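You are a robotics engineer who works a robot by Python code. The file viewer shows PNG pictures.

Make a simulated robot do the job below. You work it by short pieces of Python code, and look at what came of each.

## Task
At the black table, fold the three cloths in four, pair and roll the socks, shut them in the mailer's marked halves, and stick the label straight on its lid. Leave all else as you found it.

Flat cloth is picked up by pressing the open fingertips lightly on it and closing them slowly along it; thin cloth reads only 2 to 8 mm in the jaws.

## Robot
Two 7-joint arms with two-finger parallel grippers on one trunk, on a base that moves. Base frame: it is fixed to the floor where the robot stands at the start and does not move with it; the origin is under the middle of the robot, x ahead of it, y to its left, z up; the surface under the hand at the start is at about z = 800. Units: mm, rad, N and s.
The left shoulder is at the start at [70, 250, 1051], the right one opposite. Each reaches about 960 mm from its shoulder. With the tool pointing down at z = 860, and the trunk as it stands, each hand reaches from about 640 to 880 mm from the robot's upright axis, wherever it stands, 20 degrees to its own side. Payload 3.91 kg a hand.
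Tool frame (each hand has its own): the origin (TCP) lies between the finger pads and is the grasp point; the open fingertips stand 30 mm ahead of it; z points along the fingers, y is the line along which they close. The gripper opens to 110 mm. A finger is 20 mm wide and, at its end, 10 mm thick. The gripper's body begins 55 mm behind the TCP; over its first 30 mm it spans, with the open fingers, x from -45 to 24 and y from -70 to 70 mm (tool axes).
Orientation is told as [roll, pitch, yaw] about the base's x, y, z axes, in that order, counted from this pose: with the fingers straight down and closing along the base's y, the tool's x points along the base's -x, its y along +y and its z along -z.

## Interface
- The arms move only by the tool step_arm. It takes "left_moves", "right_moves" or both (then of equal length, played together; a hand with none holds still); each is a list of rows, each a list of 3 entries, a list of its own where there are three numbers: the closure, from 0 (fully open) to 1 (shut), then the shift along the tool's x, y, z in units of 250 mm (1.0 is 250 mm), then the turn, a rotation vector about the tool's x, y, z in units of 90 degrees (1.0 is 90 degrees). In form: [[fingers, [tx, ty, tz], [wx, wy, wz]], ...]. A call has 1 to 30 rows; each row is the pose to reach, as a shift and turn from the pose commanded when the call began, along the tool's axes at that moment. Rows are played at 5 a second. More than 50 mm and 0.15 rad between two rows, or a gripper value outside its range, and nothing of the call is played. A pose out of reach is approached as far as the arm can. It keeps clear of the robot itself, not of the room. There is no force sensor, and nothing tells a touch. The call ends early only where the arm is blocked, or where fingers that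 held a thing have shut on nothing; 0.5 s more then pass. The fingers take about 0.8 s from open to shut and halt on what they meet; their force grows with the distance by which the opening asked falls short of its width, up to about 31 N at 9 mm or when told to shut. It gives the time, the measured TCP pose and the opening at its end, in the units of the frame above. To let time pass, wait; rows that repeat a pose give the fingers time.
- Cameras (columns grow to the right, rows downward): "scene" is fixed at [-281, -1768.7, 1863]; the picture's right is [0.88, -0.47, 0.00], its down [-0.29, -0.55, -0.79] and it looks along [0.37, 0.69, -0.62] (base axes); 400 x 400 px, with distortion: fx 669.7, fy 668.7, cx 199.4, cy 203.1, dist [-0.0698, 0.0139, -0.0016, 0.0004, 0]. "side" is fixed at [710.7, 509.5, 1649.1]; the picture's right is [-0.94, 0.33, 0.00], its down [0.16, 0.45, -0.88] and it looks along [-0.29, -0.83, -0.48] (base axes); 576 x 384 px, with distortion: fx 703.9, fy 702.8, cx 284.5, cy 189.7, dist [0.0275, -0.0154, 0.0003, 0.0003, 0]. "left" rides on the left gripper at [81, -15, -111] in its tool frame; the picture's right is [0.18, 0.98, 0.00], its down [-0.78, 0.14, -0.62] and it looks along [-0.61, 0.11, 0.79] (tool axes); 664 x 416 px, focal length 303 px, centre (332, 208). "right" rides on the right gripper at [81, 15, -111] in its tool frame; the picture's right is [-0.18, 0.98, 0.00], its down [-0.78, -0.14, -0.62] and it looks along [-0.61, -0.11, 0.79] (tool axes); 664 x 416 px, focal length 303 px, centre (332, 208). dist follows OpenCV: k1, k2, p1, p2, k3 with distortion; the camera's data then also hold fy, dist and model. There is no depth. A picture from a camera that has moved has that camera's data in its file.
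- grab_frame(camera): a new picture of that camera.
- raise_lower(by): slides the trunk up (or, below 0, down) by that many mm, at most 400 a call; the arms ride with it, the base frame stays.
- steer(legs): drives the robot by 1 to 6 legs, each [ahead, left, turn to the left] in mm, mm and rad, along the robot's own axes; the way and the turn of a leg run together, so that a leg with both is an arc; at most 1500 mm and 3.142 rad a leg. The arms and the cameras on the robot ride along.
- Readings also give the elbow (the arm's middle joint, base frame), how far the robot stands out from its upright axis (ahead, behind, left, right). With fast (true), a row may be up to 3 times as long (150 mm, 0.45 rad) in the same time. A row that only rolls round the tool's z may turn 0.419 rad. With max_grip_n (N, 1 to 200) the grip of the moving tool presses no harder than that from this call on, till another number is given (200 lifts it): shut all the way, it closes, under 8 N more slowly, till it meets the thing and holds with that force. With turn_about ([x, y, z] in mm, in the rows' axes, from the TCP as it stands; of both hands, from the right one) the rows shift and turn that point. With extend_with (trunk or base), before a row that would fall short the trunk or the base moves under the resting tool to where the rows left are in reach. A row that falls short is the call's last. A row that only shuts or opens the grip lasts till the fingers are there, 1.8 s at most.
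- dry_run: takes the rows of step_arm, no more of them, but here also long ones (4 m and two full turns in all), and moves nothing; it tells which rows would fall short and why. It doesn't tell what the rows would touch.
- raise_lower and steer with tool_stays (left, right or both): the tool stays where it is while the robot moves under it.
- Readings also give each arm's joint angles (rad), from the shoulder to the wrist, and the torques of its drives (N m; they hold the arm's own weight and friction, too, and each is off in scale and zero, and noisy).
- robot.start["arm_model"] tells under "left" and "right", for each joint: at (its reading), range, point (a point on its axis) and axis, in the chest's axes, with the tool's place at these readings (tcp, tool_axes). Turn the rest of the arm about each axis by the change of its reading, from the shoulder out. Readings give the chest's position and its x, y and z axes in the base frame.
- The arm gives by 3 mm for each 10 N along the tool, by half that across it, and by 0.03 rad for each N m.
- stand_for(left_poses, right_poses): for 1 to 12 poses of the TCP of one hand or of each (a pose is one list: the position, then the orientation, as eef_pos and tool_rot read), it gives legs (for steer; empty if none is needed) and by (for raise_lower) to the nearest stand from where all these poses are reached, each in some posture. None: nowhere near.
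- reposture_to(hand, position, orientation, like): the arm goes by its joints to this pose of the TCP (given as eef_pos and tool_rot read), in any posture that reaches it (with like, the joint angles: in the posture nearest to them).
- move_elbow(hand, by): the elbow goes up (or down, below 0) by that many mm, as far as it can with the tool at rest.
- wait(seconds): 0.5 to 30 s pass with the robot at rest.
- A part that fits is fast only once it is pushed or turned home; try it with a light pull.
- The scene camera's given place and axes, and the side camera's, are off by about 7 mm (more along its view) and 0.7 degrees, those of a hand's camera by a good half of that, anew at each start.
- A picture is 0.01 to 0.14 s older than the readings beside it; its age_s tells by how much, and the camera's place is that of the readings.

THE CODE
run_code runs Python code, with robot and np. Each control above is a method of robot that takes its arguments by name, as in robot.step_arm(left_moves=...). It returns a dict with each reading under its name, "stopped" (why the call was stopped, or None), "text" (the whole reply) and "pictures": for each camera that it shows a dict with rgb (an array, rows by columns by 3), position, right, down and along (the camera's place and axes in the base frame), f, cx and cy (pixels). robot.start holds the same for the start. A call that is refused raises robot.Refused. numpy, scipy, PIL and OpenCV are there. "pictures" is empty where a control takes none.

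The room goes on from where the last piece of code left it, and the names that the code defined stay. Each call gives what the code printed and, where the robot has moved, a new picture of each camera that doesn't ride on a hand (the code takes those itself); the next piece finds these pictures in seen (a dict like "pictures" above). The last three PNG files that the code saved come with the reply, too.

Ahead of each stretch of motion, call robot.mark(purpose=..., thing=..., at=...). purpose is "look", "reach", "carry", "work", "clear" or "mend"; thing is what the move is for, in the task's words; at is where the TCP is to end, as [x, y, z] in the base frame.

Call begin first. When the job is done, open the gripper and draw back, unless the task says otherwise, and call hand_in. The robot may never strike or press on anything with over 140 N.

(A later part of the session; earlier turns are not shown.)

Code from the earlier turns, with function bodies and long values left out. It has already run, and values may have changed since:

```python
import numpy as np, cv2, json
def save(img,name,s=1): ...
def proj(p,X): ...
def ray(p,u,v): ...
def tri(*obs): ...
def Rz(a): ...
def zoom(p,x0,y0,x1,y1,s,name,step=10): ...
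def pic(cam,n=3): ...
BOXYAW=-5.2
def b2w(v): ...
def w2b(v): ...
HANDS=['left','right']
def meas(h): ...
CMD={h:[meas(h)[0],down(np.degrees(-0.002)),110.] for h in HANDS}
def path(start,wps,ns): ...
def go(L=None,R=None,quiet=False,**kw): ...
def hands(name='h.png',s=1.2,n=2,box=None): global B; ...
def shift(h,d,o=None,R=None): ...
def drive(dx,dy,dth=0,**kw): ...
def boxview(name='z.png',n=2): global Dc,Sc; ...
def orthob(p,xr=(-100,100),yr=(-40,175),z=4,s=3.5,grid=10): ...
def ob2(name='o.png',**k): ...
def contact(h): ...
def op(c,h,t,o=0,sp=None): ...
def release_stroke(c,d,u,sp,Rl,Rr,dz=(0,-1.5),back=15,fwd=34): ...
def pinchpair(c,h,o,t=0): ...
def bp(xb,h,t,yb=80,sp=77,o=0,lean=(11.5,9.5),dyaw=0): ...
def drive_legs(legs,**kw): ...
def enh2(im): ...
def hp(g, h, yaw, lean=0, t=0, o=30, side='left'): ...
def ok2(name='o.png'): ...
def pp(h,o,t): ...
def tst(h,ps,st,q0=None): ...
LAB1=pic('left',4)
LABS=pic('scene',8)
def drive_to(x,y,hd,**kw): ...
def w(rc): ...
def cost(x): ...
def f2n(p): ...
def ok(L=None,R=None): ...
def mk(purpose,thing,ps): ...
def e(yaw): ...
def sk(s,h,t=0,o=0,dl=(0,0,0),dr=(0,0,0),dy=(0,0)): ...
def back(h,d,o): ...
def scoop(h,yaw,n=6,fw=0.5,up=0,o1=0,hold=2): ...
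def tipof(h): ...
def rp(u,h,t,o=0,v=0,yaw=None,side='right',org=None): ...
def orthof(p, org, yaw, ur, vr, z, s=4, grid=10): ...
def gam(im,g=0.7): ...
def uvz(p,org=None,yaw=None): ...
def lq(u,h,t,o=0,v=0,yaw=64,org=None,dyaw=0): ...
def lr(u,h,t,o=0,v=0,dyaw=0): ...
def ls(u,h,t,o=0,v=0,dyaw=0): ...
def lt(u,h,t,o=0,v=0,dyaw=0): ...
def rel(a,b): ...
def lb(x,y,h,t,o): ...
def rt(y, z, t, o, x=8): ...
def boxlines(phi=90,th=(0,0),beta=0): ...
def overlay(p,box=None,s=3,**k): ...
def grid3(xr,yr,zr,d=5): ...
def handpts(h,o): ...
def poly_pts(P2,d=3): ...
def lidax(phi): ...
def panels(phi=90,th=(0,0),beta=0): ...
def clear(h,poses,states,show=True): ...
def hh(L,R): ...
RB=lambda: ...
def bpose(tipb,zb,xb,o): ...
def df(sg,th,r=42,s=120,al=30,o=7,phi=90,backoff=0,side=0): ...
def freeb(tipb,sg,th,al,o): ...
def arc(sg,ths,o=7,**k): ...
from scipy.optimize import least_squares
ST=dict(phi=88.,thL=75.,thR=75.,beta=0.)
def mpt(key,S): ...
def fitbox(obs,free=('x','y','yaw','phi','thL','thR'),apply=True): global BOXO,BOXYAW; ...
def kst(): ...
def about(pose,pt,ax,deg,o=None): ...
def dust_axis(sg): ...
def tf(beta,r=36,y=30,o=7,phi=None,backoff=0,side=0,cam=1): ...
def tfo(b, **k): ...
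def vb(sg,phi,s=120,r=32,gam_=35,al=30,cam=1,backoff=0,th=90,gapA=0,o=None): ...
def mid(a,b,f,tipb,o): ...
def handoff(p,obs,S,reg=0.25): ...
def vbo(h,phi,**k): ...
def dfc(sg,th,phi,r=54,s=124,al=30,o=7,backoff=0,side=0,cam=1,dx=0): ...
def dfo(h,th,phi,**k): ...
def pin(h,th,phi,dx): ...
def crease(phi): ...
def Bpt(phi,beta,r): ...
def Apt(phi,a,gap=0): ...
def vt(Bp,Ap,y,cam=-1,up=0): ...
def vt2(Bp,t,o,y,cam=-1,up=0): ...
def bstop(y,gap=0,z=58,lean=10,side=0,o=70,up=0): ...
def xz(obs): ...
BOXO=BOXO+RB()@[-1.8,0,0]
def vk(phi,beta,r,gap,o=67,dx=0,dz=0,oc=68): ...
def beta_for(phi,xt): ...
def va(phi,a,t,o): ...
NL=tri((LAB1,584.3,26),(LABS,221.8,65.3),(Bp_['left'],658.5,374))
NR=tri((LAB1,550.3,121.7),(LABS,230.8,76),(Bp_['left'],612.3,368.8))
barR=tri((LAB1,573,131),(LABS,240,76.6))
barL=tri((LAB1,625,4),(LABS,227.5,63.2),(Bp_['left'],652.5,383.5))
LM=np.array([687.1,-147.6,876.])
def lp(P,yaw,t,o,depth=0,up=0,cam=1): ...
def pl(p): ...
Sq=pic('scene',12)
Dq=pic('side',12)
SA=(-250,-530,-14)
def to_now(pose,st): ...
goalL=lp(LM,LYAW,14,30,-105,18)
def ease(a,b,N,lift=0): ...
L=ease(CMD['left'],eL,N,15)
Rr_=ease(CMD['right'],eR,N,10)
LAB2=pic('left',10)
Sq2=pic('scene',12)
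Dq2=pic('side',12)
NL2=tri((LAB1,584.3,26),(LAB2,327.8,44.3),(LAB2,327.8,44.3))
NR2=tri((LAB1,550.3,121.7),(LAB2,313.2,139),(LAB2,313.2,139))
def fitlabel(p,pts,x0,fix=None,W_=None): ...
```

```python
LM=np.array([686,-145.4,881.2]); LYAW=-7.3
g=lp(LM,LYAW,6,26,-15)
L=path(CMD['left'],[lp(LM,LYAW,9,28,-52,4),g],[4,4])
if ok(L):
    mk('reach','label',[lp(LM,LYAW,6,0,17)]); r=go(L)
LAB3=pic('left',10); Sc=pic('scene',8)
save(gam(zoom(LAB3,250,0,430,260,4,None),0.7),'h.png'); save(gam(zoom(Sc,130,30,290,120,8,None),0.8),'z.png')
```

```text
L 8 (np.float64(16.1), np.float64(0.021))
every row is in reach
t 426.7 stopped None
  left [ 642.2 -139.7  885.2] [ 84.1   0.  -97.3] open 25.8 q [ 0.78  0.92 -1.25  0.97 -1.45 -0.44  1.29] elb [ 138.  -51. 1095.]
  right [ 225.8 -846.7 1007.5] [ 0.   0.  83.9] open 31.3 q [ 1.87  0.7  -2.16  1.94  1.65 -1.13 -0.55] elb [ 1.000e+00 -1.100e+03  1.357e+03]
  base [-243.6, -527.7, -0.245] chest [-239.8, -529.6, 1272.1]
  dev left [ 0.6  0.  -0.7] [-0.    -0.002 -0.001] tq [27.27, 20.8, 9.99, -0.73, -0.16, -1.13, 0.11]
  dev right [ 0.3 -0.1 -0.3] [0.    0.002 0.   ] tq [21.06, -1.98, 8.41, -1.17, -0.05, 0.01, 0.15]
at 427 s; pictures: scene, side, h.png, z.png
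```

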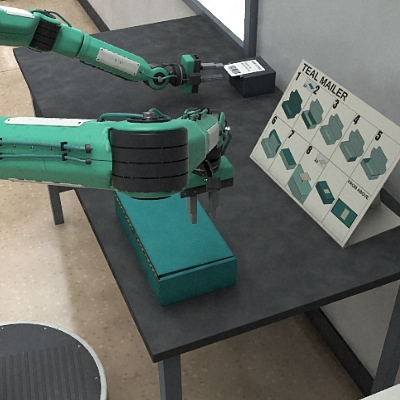

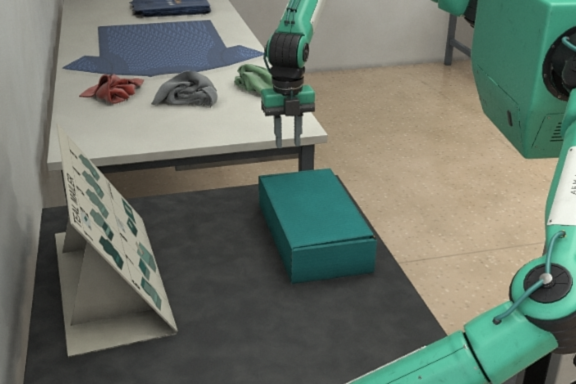

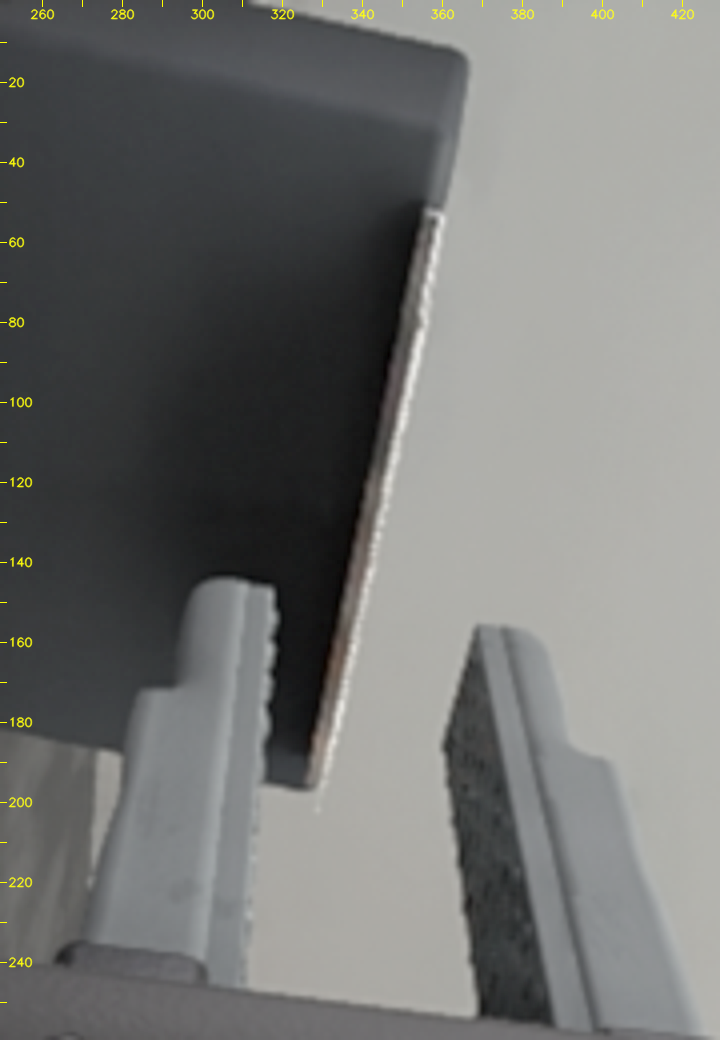

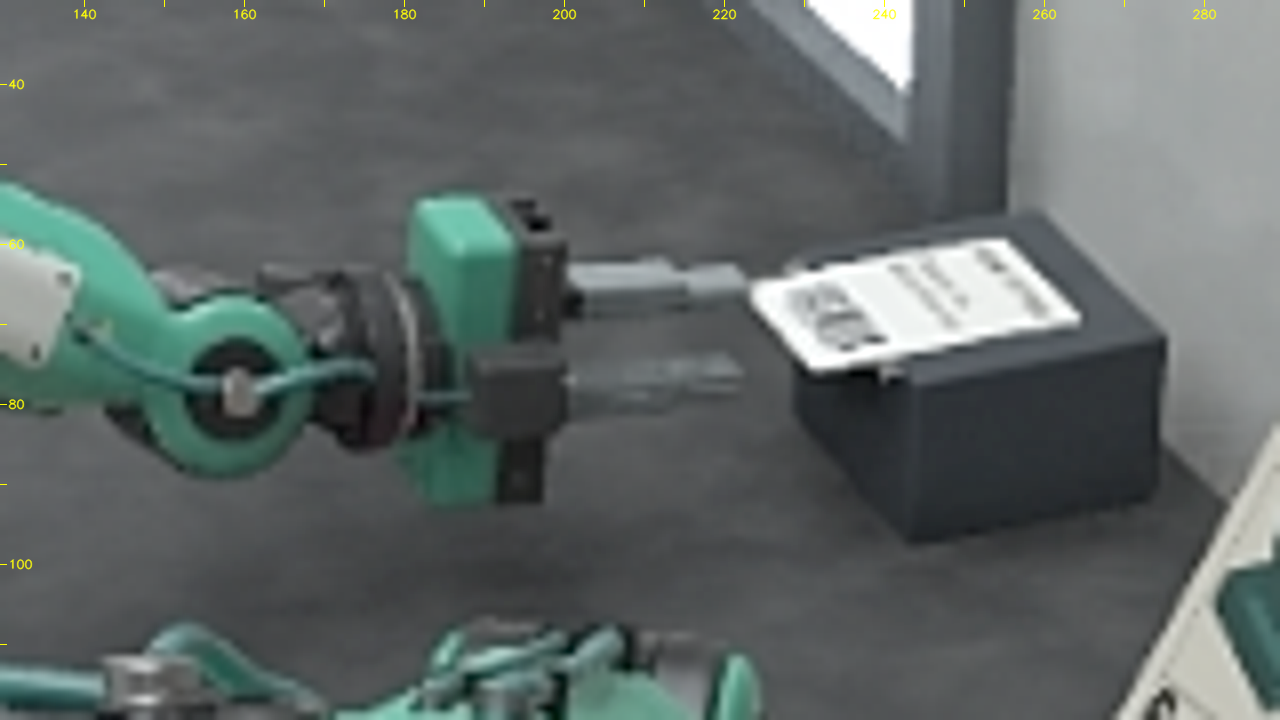

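```python
print(LAB3['position'],[proj(LAB3,LM+Rz(LYAW)@[0,s*38.4,0]).round(1) for s in (1,-1)],tri((LAB2,313.2,139),(LAB3,329,202),(LAB1,550.3,121.7)))
LM=np.array([685.3,-145.3,881.8])
g=lp(LM,LYAW,5.5,12,17,0.3)
L=path(CMD['left'],[lp(LM,LYAW,5.7,22,3),g],[2,3]); L+=[(g[0],g[1],0)]
if ok(L): r=go(L)
LAB4=pic('left',8); Sc=pic('scene',8)
save(gam(zoom(LAB4,250,0,430,280,3.6,None),0.7),'h.png'); save(gam(zoom(Sc,150,30,290,120,9,None),0.8),'z.png')
```

```text
[540.35147454 -43.80124556 878.43275311] [array([354.8,  88.1]), array([328.9, 207.2])] (array([ 680.9, -182.3,  880.7]), [0.4, 2.6, 2.4])
L 6 (np.float64(9.6), np.float64(0.003))
every row is in reach
t 428.4 stopped None
  left [ 673.2 -143.5  885.9] [ 84.9  -0.1 -97.4] open 0.2 q [ 0.86  0.83 -1.31  0.78 -1.61 -0.44  1.48] elb [ 164.  -83. 1092.]
  right [ 225.5 -847.1 1007.6] [-0.1  0.  83.9] open 31.3 q [ 1.87  0.7  -2.16  1.94  1.65 -1.13 -0.55] elb [ 1.000e+00 -1.100e+03  1.357e+03]
  base [-243.6, -527.7, -0.245] chest [-240.8, -530.0, 1272.0]
  dev left [0.7 0.2 2.6] [-0.003 -0.007 -0.002] tq [25.54, 18.5, 7.61, -1.55, -0.1, 0.05, 0.16]
  dev right [ 0.  -0.5 -0.2] [0. 0. 0.] tq [20.39, -2.66, 8.56, -2.29, 0.03, -0.09, 0.07]
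at 428 s; pictures: scene, side, h.png, z.png
```

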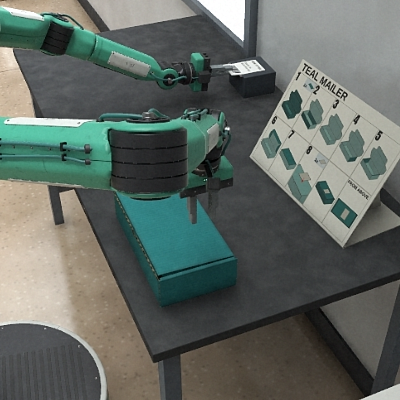

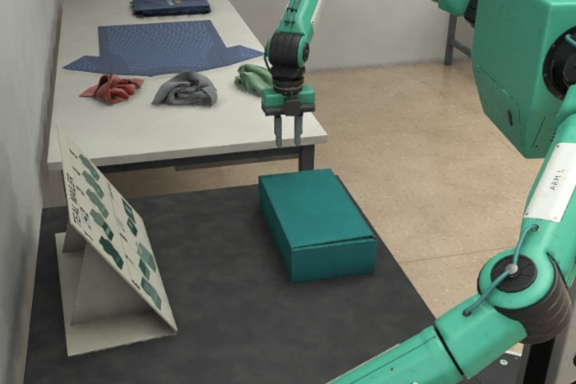

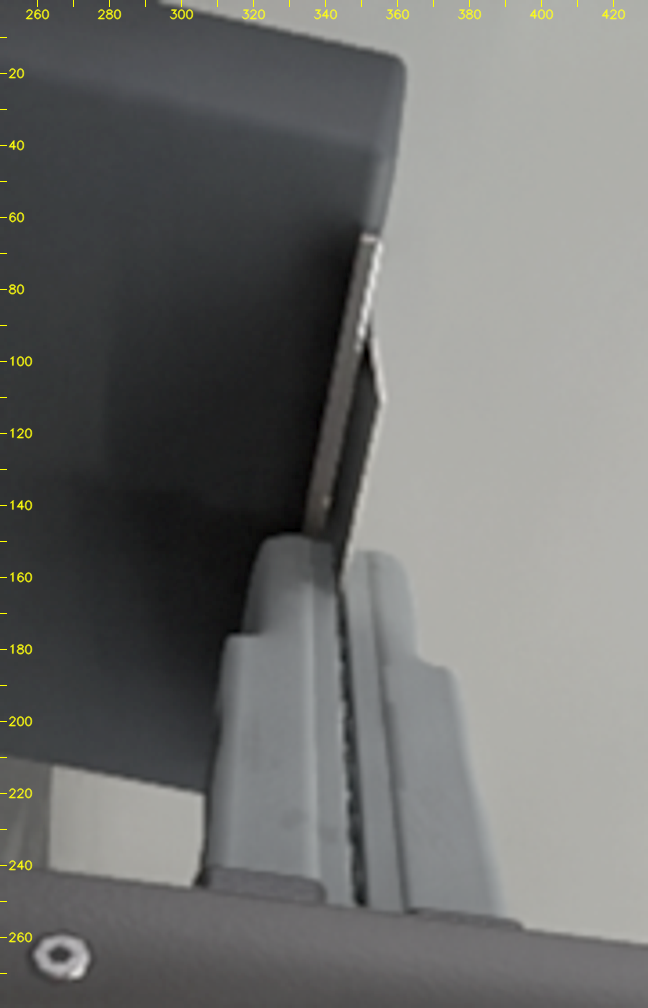

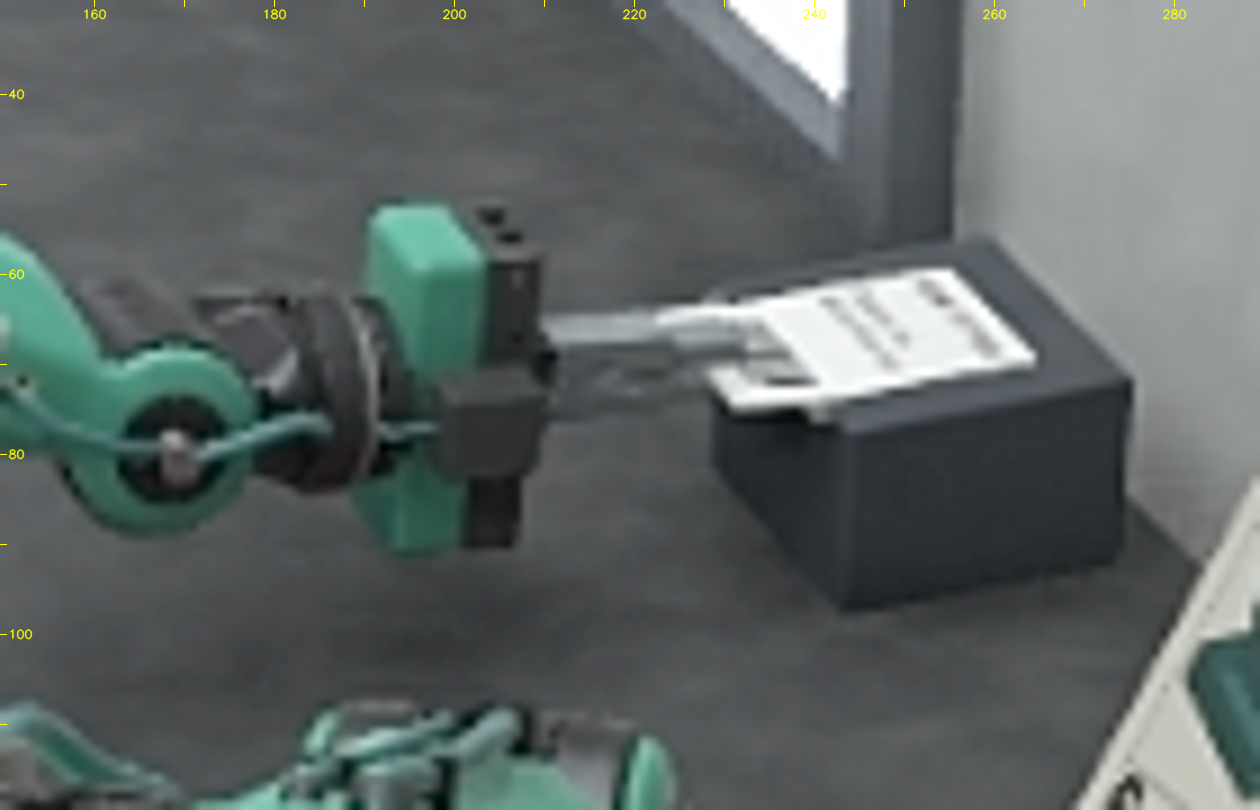

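```python
TIP0=tipof('left'); eLx=Rz(LYAW)@[1,0,0.]
def peel(dx,dz,t,o=0): return lp(TIP0+eLx*dx+[0,0,dz],LYAW,t,o)
L=path(CMD['left'],[peel(1.2,8,14),peel(5,24,24)],[3,4])
if ok(L):
    mk('work','label',[peel(12,60,28)]); r=go(L)
LAB5=pic('left',8); Sc=pic('scene',8)
save(gam(zoom(LAB5,200,0,430,280,3.6,None),0.7),'h.png'); save(gam(zoom(Sc,150,20,290,110,9,None),0.8),'z.png')
```

```text
L 7 (np.float64(6.0), np.float64(0.049))
every row is in reach
t 430.3 stopped None
  left [ 679.6 -143.9  915.5] [ 66.1  -0.2 -97.3] open 0.0 q [ 1.19  0.93 -1.74  0.95 -0.61 -0.15  0.76] elb [ 186.  -59. 1176.]
  right [ 225.7 -846.7 1007.6] [ 0.   0.  83.9] open 31.3 q [ 1.87  0.7  -2.16  1.95  1.65 -1.13 -0.55] elb [   -0. -1100.  1357.]
  base [-243.6, -527.7, -0.245] chest [-239.7, -529.7, 1272.1]
  dev left [-0.3  0.7 -1.2] [-0.003 -0.002  0.   ] tq [31.43, 12.21, 10.61, -2.68, -0.04, -0.68, -0.03]
  dev right [ 0.2 -0.1 -0.2] [0.    0.002 0.   ] tq [21.32, -2.1, 8.66, -1.36, -0.03, -0.04, 0.11]
at 430 s; pictures: scene, side, h.png, z.png
```

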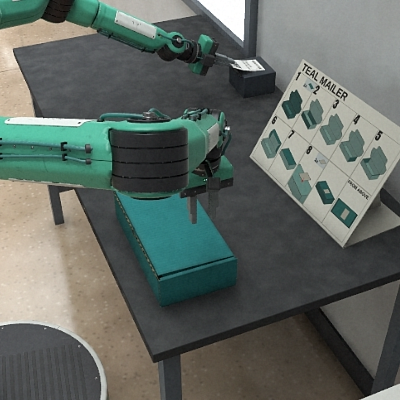

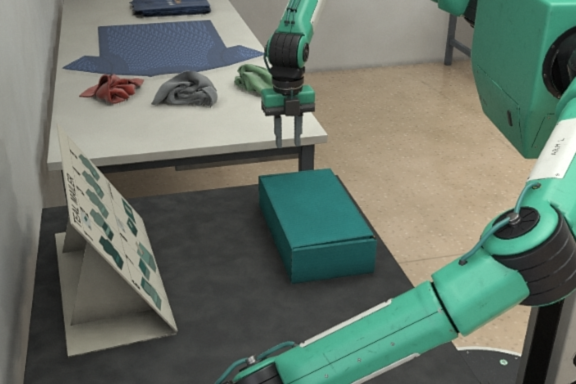

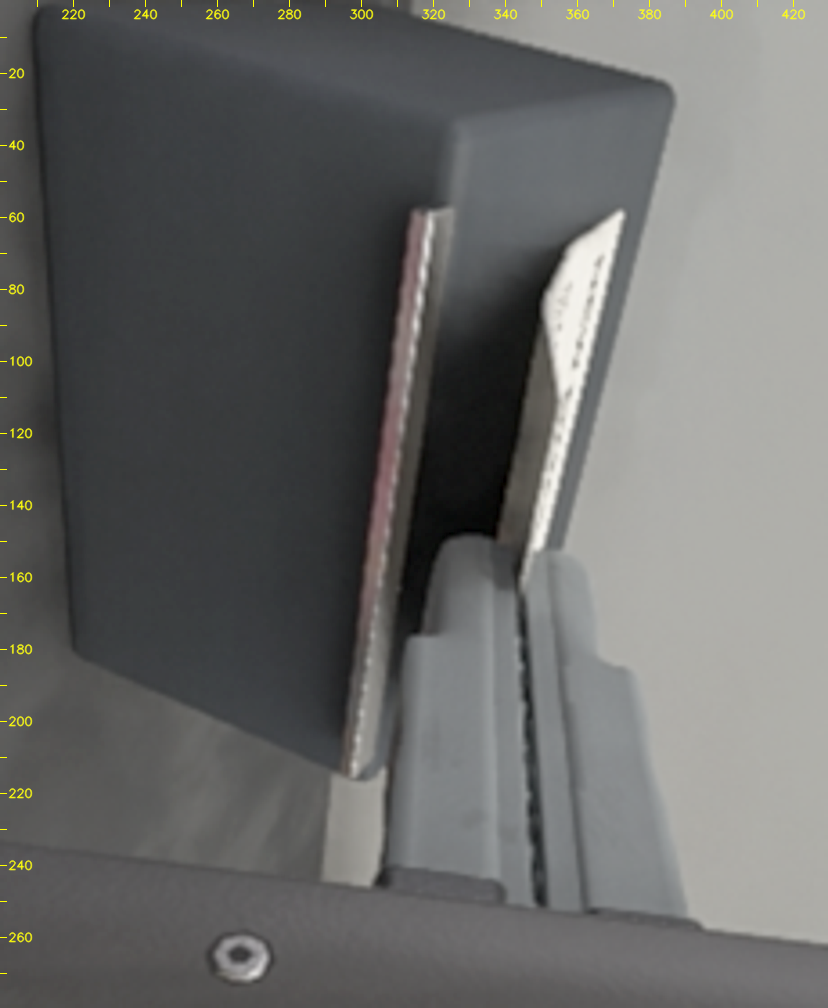

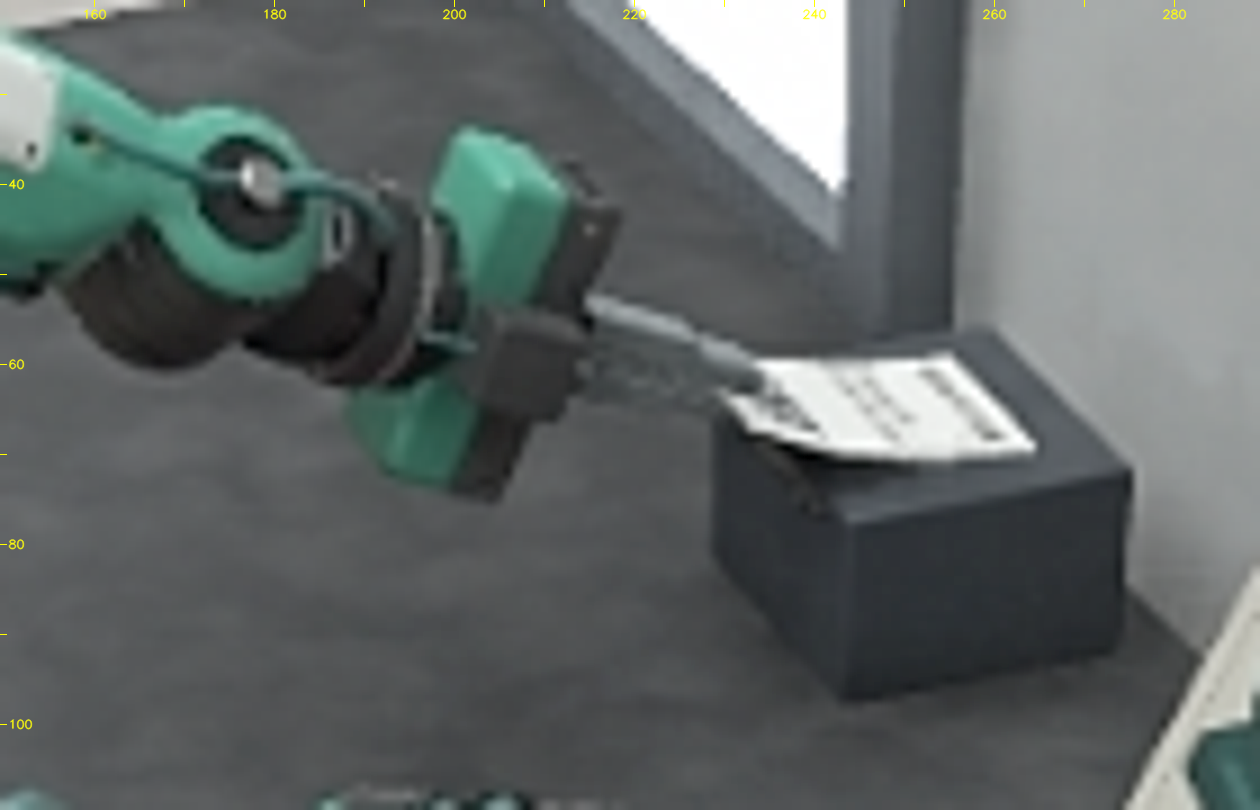

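```python
L=path(CMD['left'],[peel(11,50,24),peel(8,85,15)],[4,4])
if ok(L): r=go(L)
LAB6=pic('left',8); Sc=pic('scene',8)
save(gam(zoom(LAB6,200,0,430,280,3.6,None),0.7),'h.png'); save(gam(zoom(Sc,150,5,290,110,8,None),0.8),'z.png')
```

```text
L 8 (np.float64(8.3), np.float64(0.039))
every row is in reach
t 432.2 stopped None
  left [ 681.9 -144.6  972.6] [ 75.    0.  -97.2] open 0.0 q [ 1.15  1.   -1.57  1.06 -0.75 -0.24  0.79] elb [ 168.  -39. 1177.]
  right [ 225.8 -846.7 1007.7] [ 0.   0.  83.8] open 31.3 q [ 1.87  0.7  -2.16  1.95  1.65 -1.13 -0.55] elb [   -0. -1100.  1357.]
  base [-243.6, -527.7, -0.245] chest [-239.8, -529.4, 1272.1]
  dev left [ 0.6  0.2 -0.6] [-0.    -0.     0.001] tq [29.24, 13.14, 11.61, -2.3, -0.14, -0.54, 0.1]
  dev right [ 0.3 -0.1 -0.1] [ 0.     0.002 -0.002] tq [20.34, -2.66, 8.38, -2.08, -0.16, -0.06, 0.17]
at 432 s; pictures: scene, side, h.png, z.png
```

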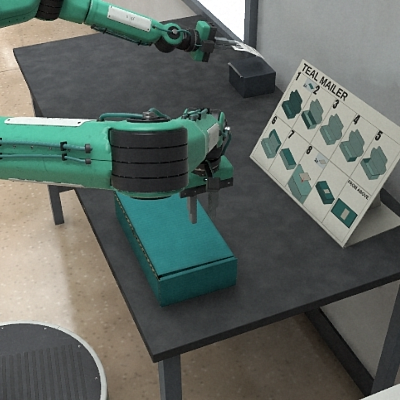

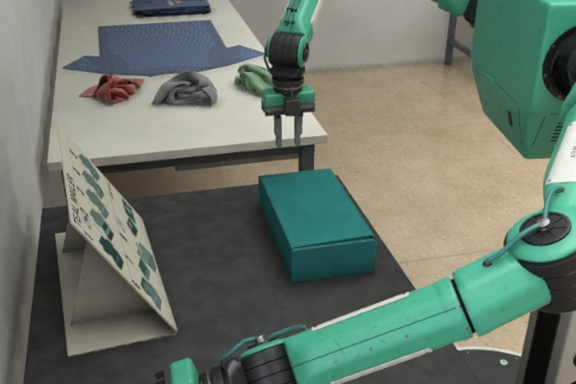

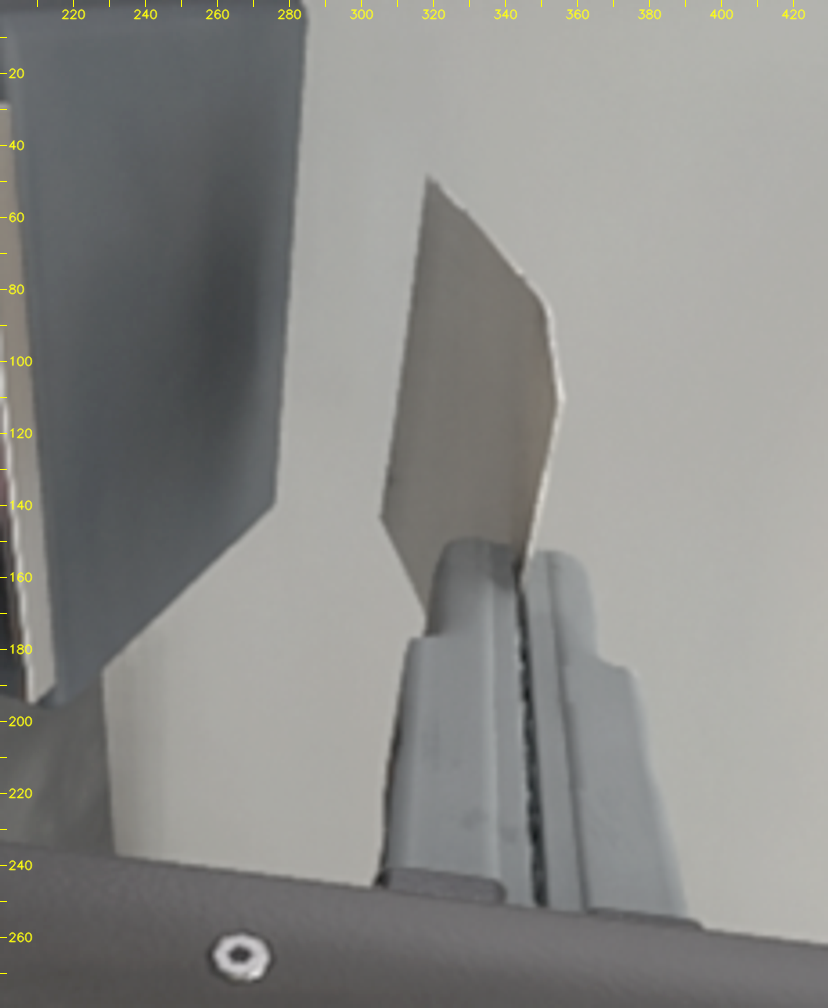

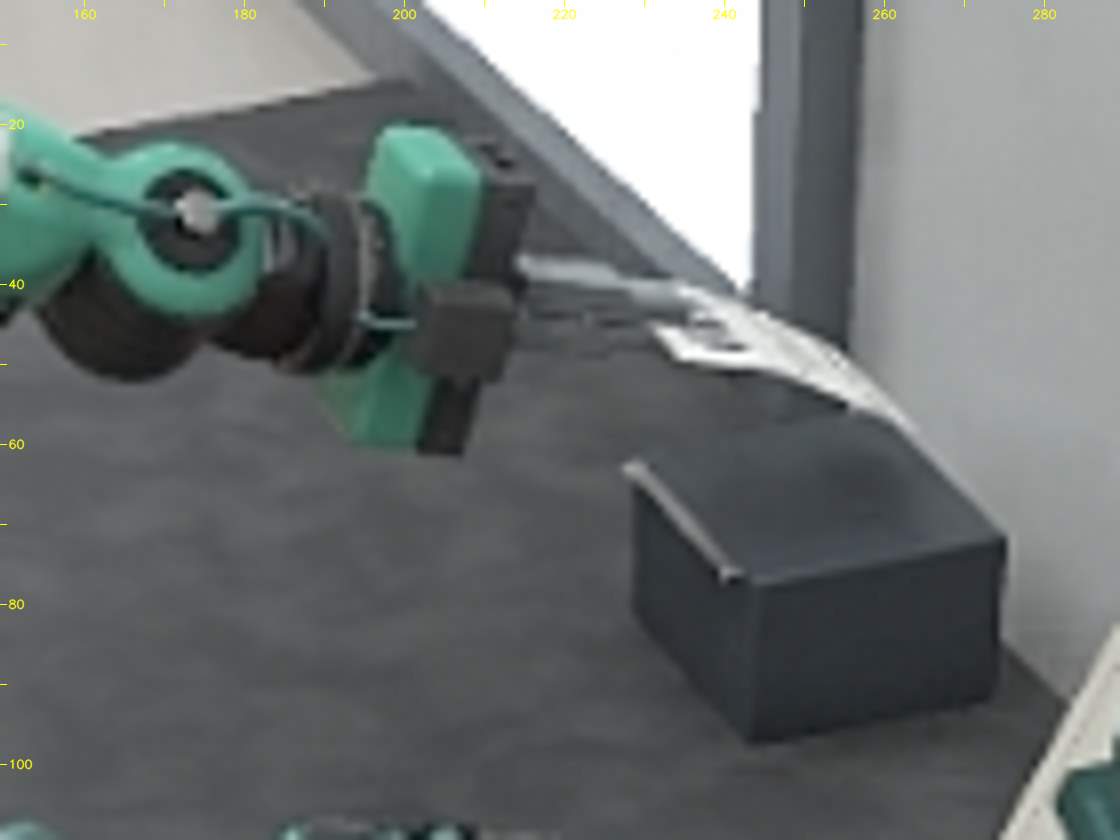

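```python
LAB6=pic('left',12); pT,RT=meas('left')
def intool(p,pT,RT,u,v,xt):
    c=RT.T@(p['position']-pT); dr=RT.T@ray(p,u,v); return (c+dr*(xt-c[0])/dr[0]).round(1)
for nm,uv,xt in (('NL',(355.8,111),38.4),('k1',(351,83),38.4),('k2',(336.5,65.5),38.4),('FL',(318.5,48.5),38.4),('FR',(305.5,143.5),-38.4)):
    print(nm,intool(LAB6,pT,RT,*uv,xt))
save(gam(zoom(LAB6,295,35,375,185,7,None),0.8),'h.png')
BR=pic('right',8); Sc=pic('scene',8); Dc=pic('side',8); ST.update(phi=1,thL=89,thR=89,beta=90)
save(np.hstack([overlay(BR,(200,0,540,260),3,**kst())[:780],overlay(Dc,(240,150,400,300),5.2,**kst())[:780]]),'z.png')
```

```text
NL [38.4 -1.  11.9]
k1 [38.4 -1.2 51.6]
k2 [38.4 -8.6 82.7]
FL [ 38.4 -21.  120.9]
FR [-38.4 -21.3 129.1]
at 432 s; pictures: h.png, z.png
```

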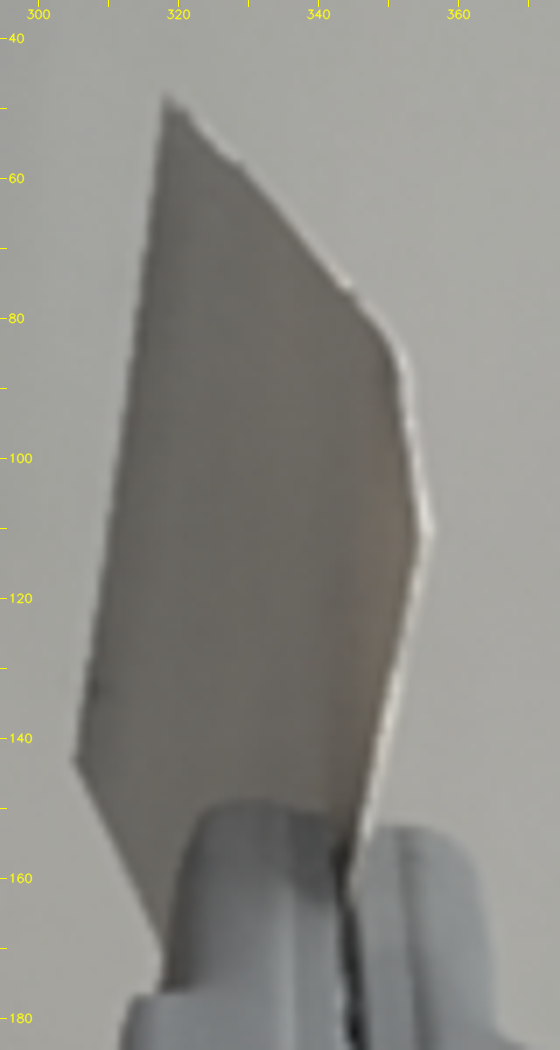

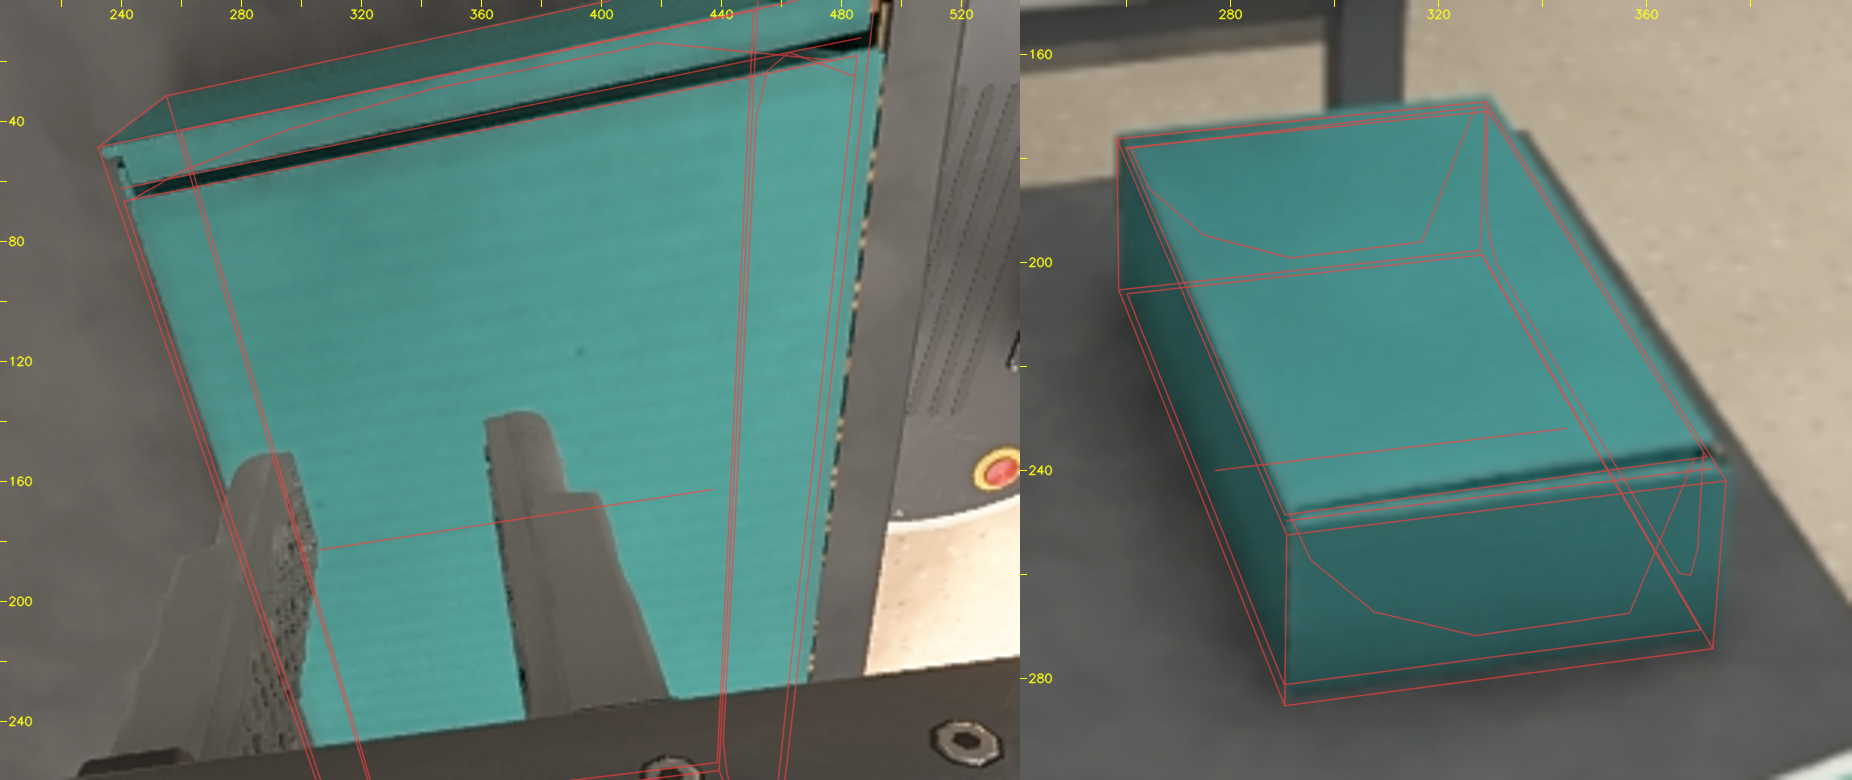

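```python
BOXO=BOXO+RB()@[-2.3,0,0]
def ltip(x,y,z,t,o=0,dyaw=0): return lp(b2w([x,y,z]),BOXYAW+dyaw,t,o)
HOV=ltip(-36,0,82+62,15)
wl=[lp((505,-290,1000),LYAW,14,0),lp((275,-560,985),LYAW,14,0),HOV]
L=path(CMD['left'],wl,[8,10,8])
ok(L); print(hh(L,[tuple(CMD['right'])]*len(L)))
ext=path(list(L[-1]),[ltip(-41,0,94,22),ltip(-75,0,100,22)],[2,2]); ok(L+ext)
print(min(np.linalg.norm((p+125*Rm[:,2])[:2]-[560,-500]) for p,Rm,o in L))
```

```text
L 26 (np.float64(38.3), np.float64(0.003))
every row is in reach
(68.9, 25)
L 30 (np.float64(38.3), np.float64(0.061))
every row is in reach
110.58677729601824
at 432 s; pictures: scene, side
```

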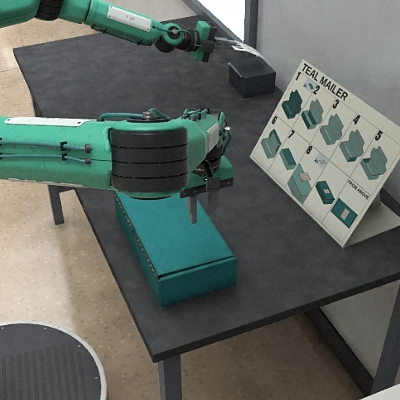

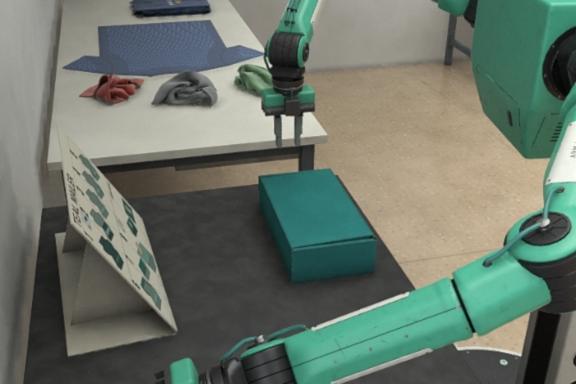

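```python
HOV=ltip(-36,0,82+74,15)
L=path(CMD['left'],[lp((505,-290,1000),LYAW,14,0),lp((275,-560,988),LYAW,14,0),HOV],[9,10,9])
if ok(L):
    mk('carry','label',[ltip(-41,0,94,22)]); r=go(L)
B={c:pic(c,8) for c in HANDS}; Sc=pic('scene',8); Dc=pic('side',8)
save(np.hstack([overlay(B[c],None,1.25,**kst()) for c in HANDS]),'h.png')
save(np.hstack([gam(zoom(Sc,80,130,250,310,4.6,None),0.8)[:820],gam(zoom(Dc,240,120,410,300,4.6,None),0.8)[:820]]),'z.png')
```

```text
L 28 (np.float64(39.3), np.float64(0.003))
every row is in reach
t 439.0 stopped None
  left [ 147.  -720.5  964.4] [ 75.1   0.1 -96.2] open 0.0 q [ 0.44  0.03 -1.44  1.91 -0.91 -1.8  -0.29] elb [  47. -354.  910.]
  right [ 225.3 -848.2 1007.1] [ 0.  -0.1 83.9] open 31.3 q [ 1.87  0.7  -2.16  1.94  1.66 -1.13 -0.55] elb [ 1.000e+00 -1.100e+03  1.356e+03]
  base [-243.6, -527.7, -0.245] chest [-241.5, -531.7, 1271.5]
  dev left [ 0.7 -0.5 -1.4] [ 0.002 -0.002 -0.003] tq [15.45, -9.72, 6.9, 4.26, -0.7, 0.52, 0.06]
  dev right [-0.2 -1.6 -0.7] [0.002 0.002 0.001] tq [20.68, -2.57, 8.55, -1.55, -0.16, -0.1, 0.1]
at 439 s; pictures: scene, side, h.png, z.png
```

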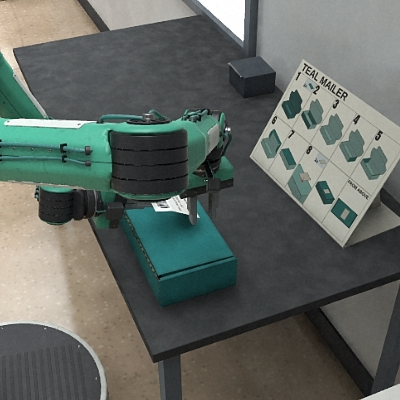

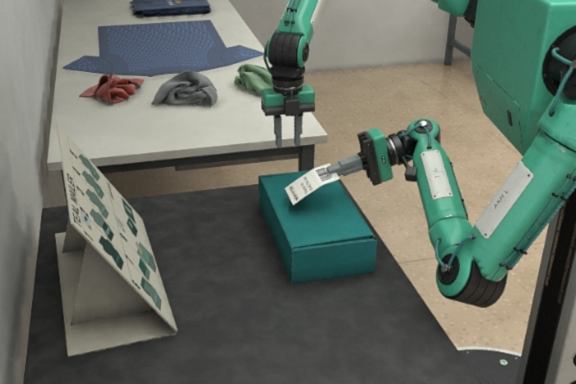

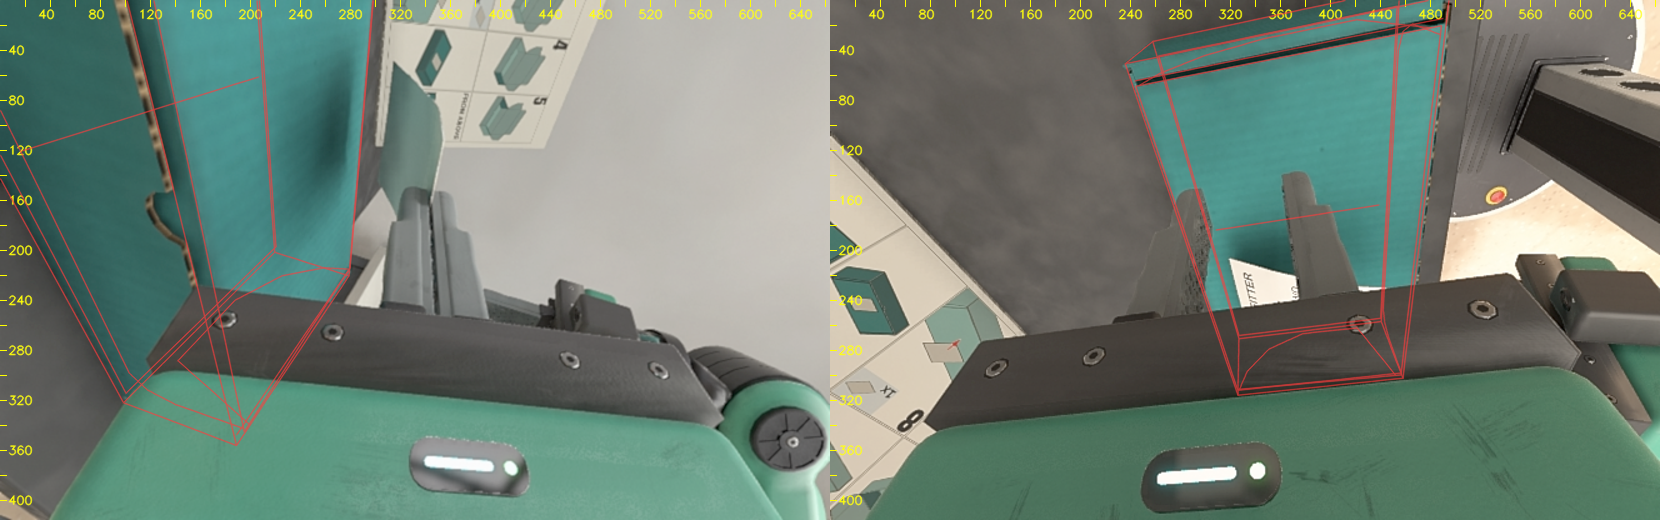

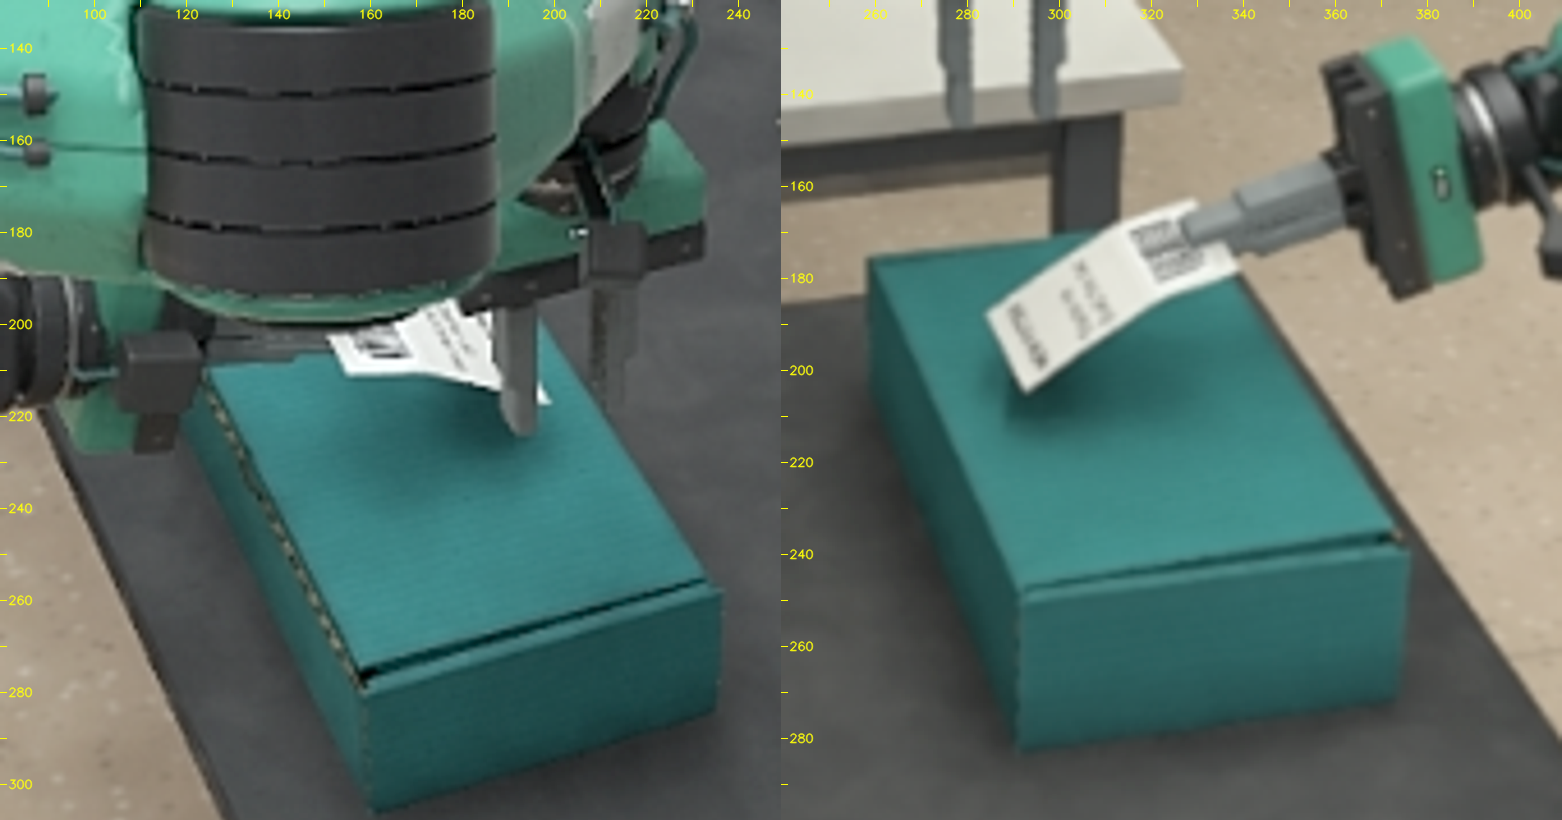

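```python
Dc=pic('side',14); Sc=pic('scene',14)
save(gam(zoom(Dc,250,150,385,260,9,None),0.8),'z.png')
save(np.hstack([gam(zoom(B['left'],80,0,380,260,3,None),0.8),gam(zoom(B['right'],220,0,520,260,3,None),0.8)]),'h.png')
FL=tri((Dc,293,205),(B['left'],315,49)); FR=tri((Dc,284,188),(Sc,199,217.5),(B['right'],319.5,206.5),(B['left'],303,143))
NR_=tri((Dc,329.5,163.3),(Sc,154.5,211)); NL_=tri((Dc,339.7,178.3),(B['left'],355.8,111))
for k,v in (('FL',FL),('FR',FR),('NL',NL_),('NR',NR_)): print(k,w2b(v[0]),v[1])
```

```text
FL [ 53.5  35.3 107.7] [0.9, 0.9]
FR [ 53.5 -40.6 107. ] [2.9, 1.8, 1.4, 2.0]
NL [-46.4  35.1 159. ] [1.6, 1.6]
NR [-48.9 -43.4 157.4] [1.8, 1.8]
at 439 s; pictures: z.png, h.png
```

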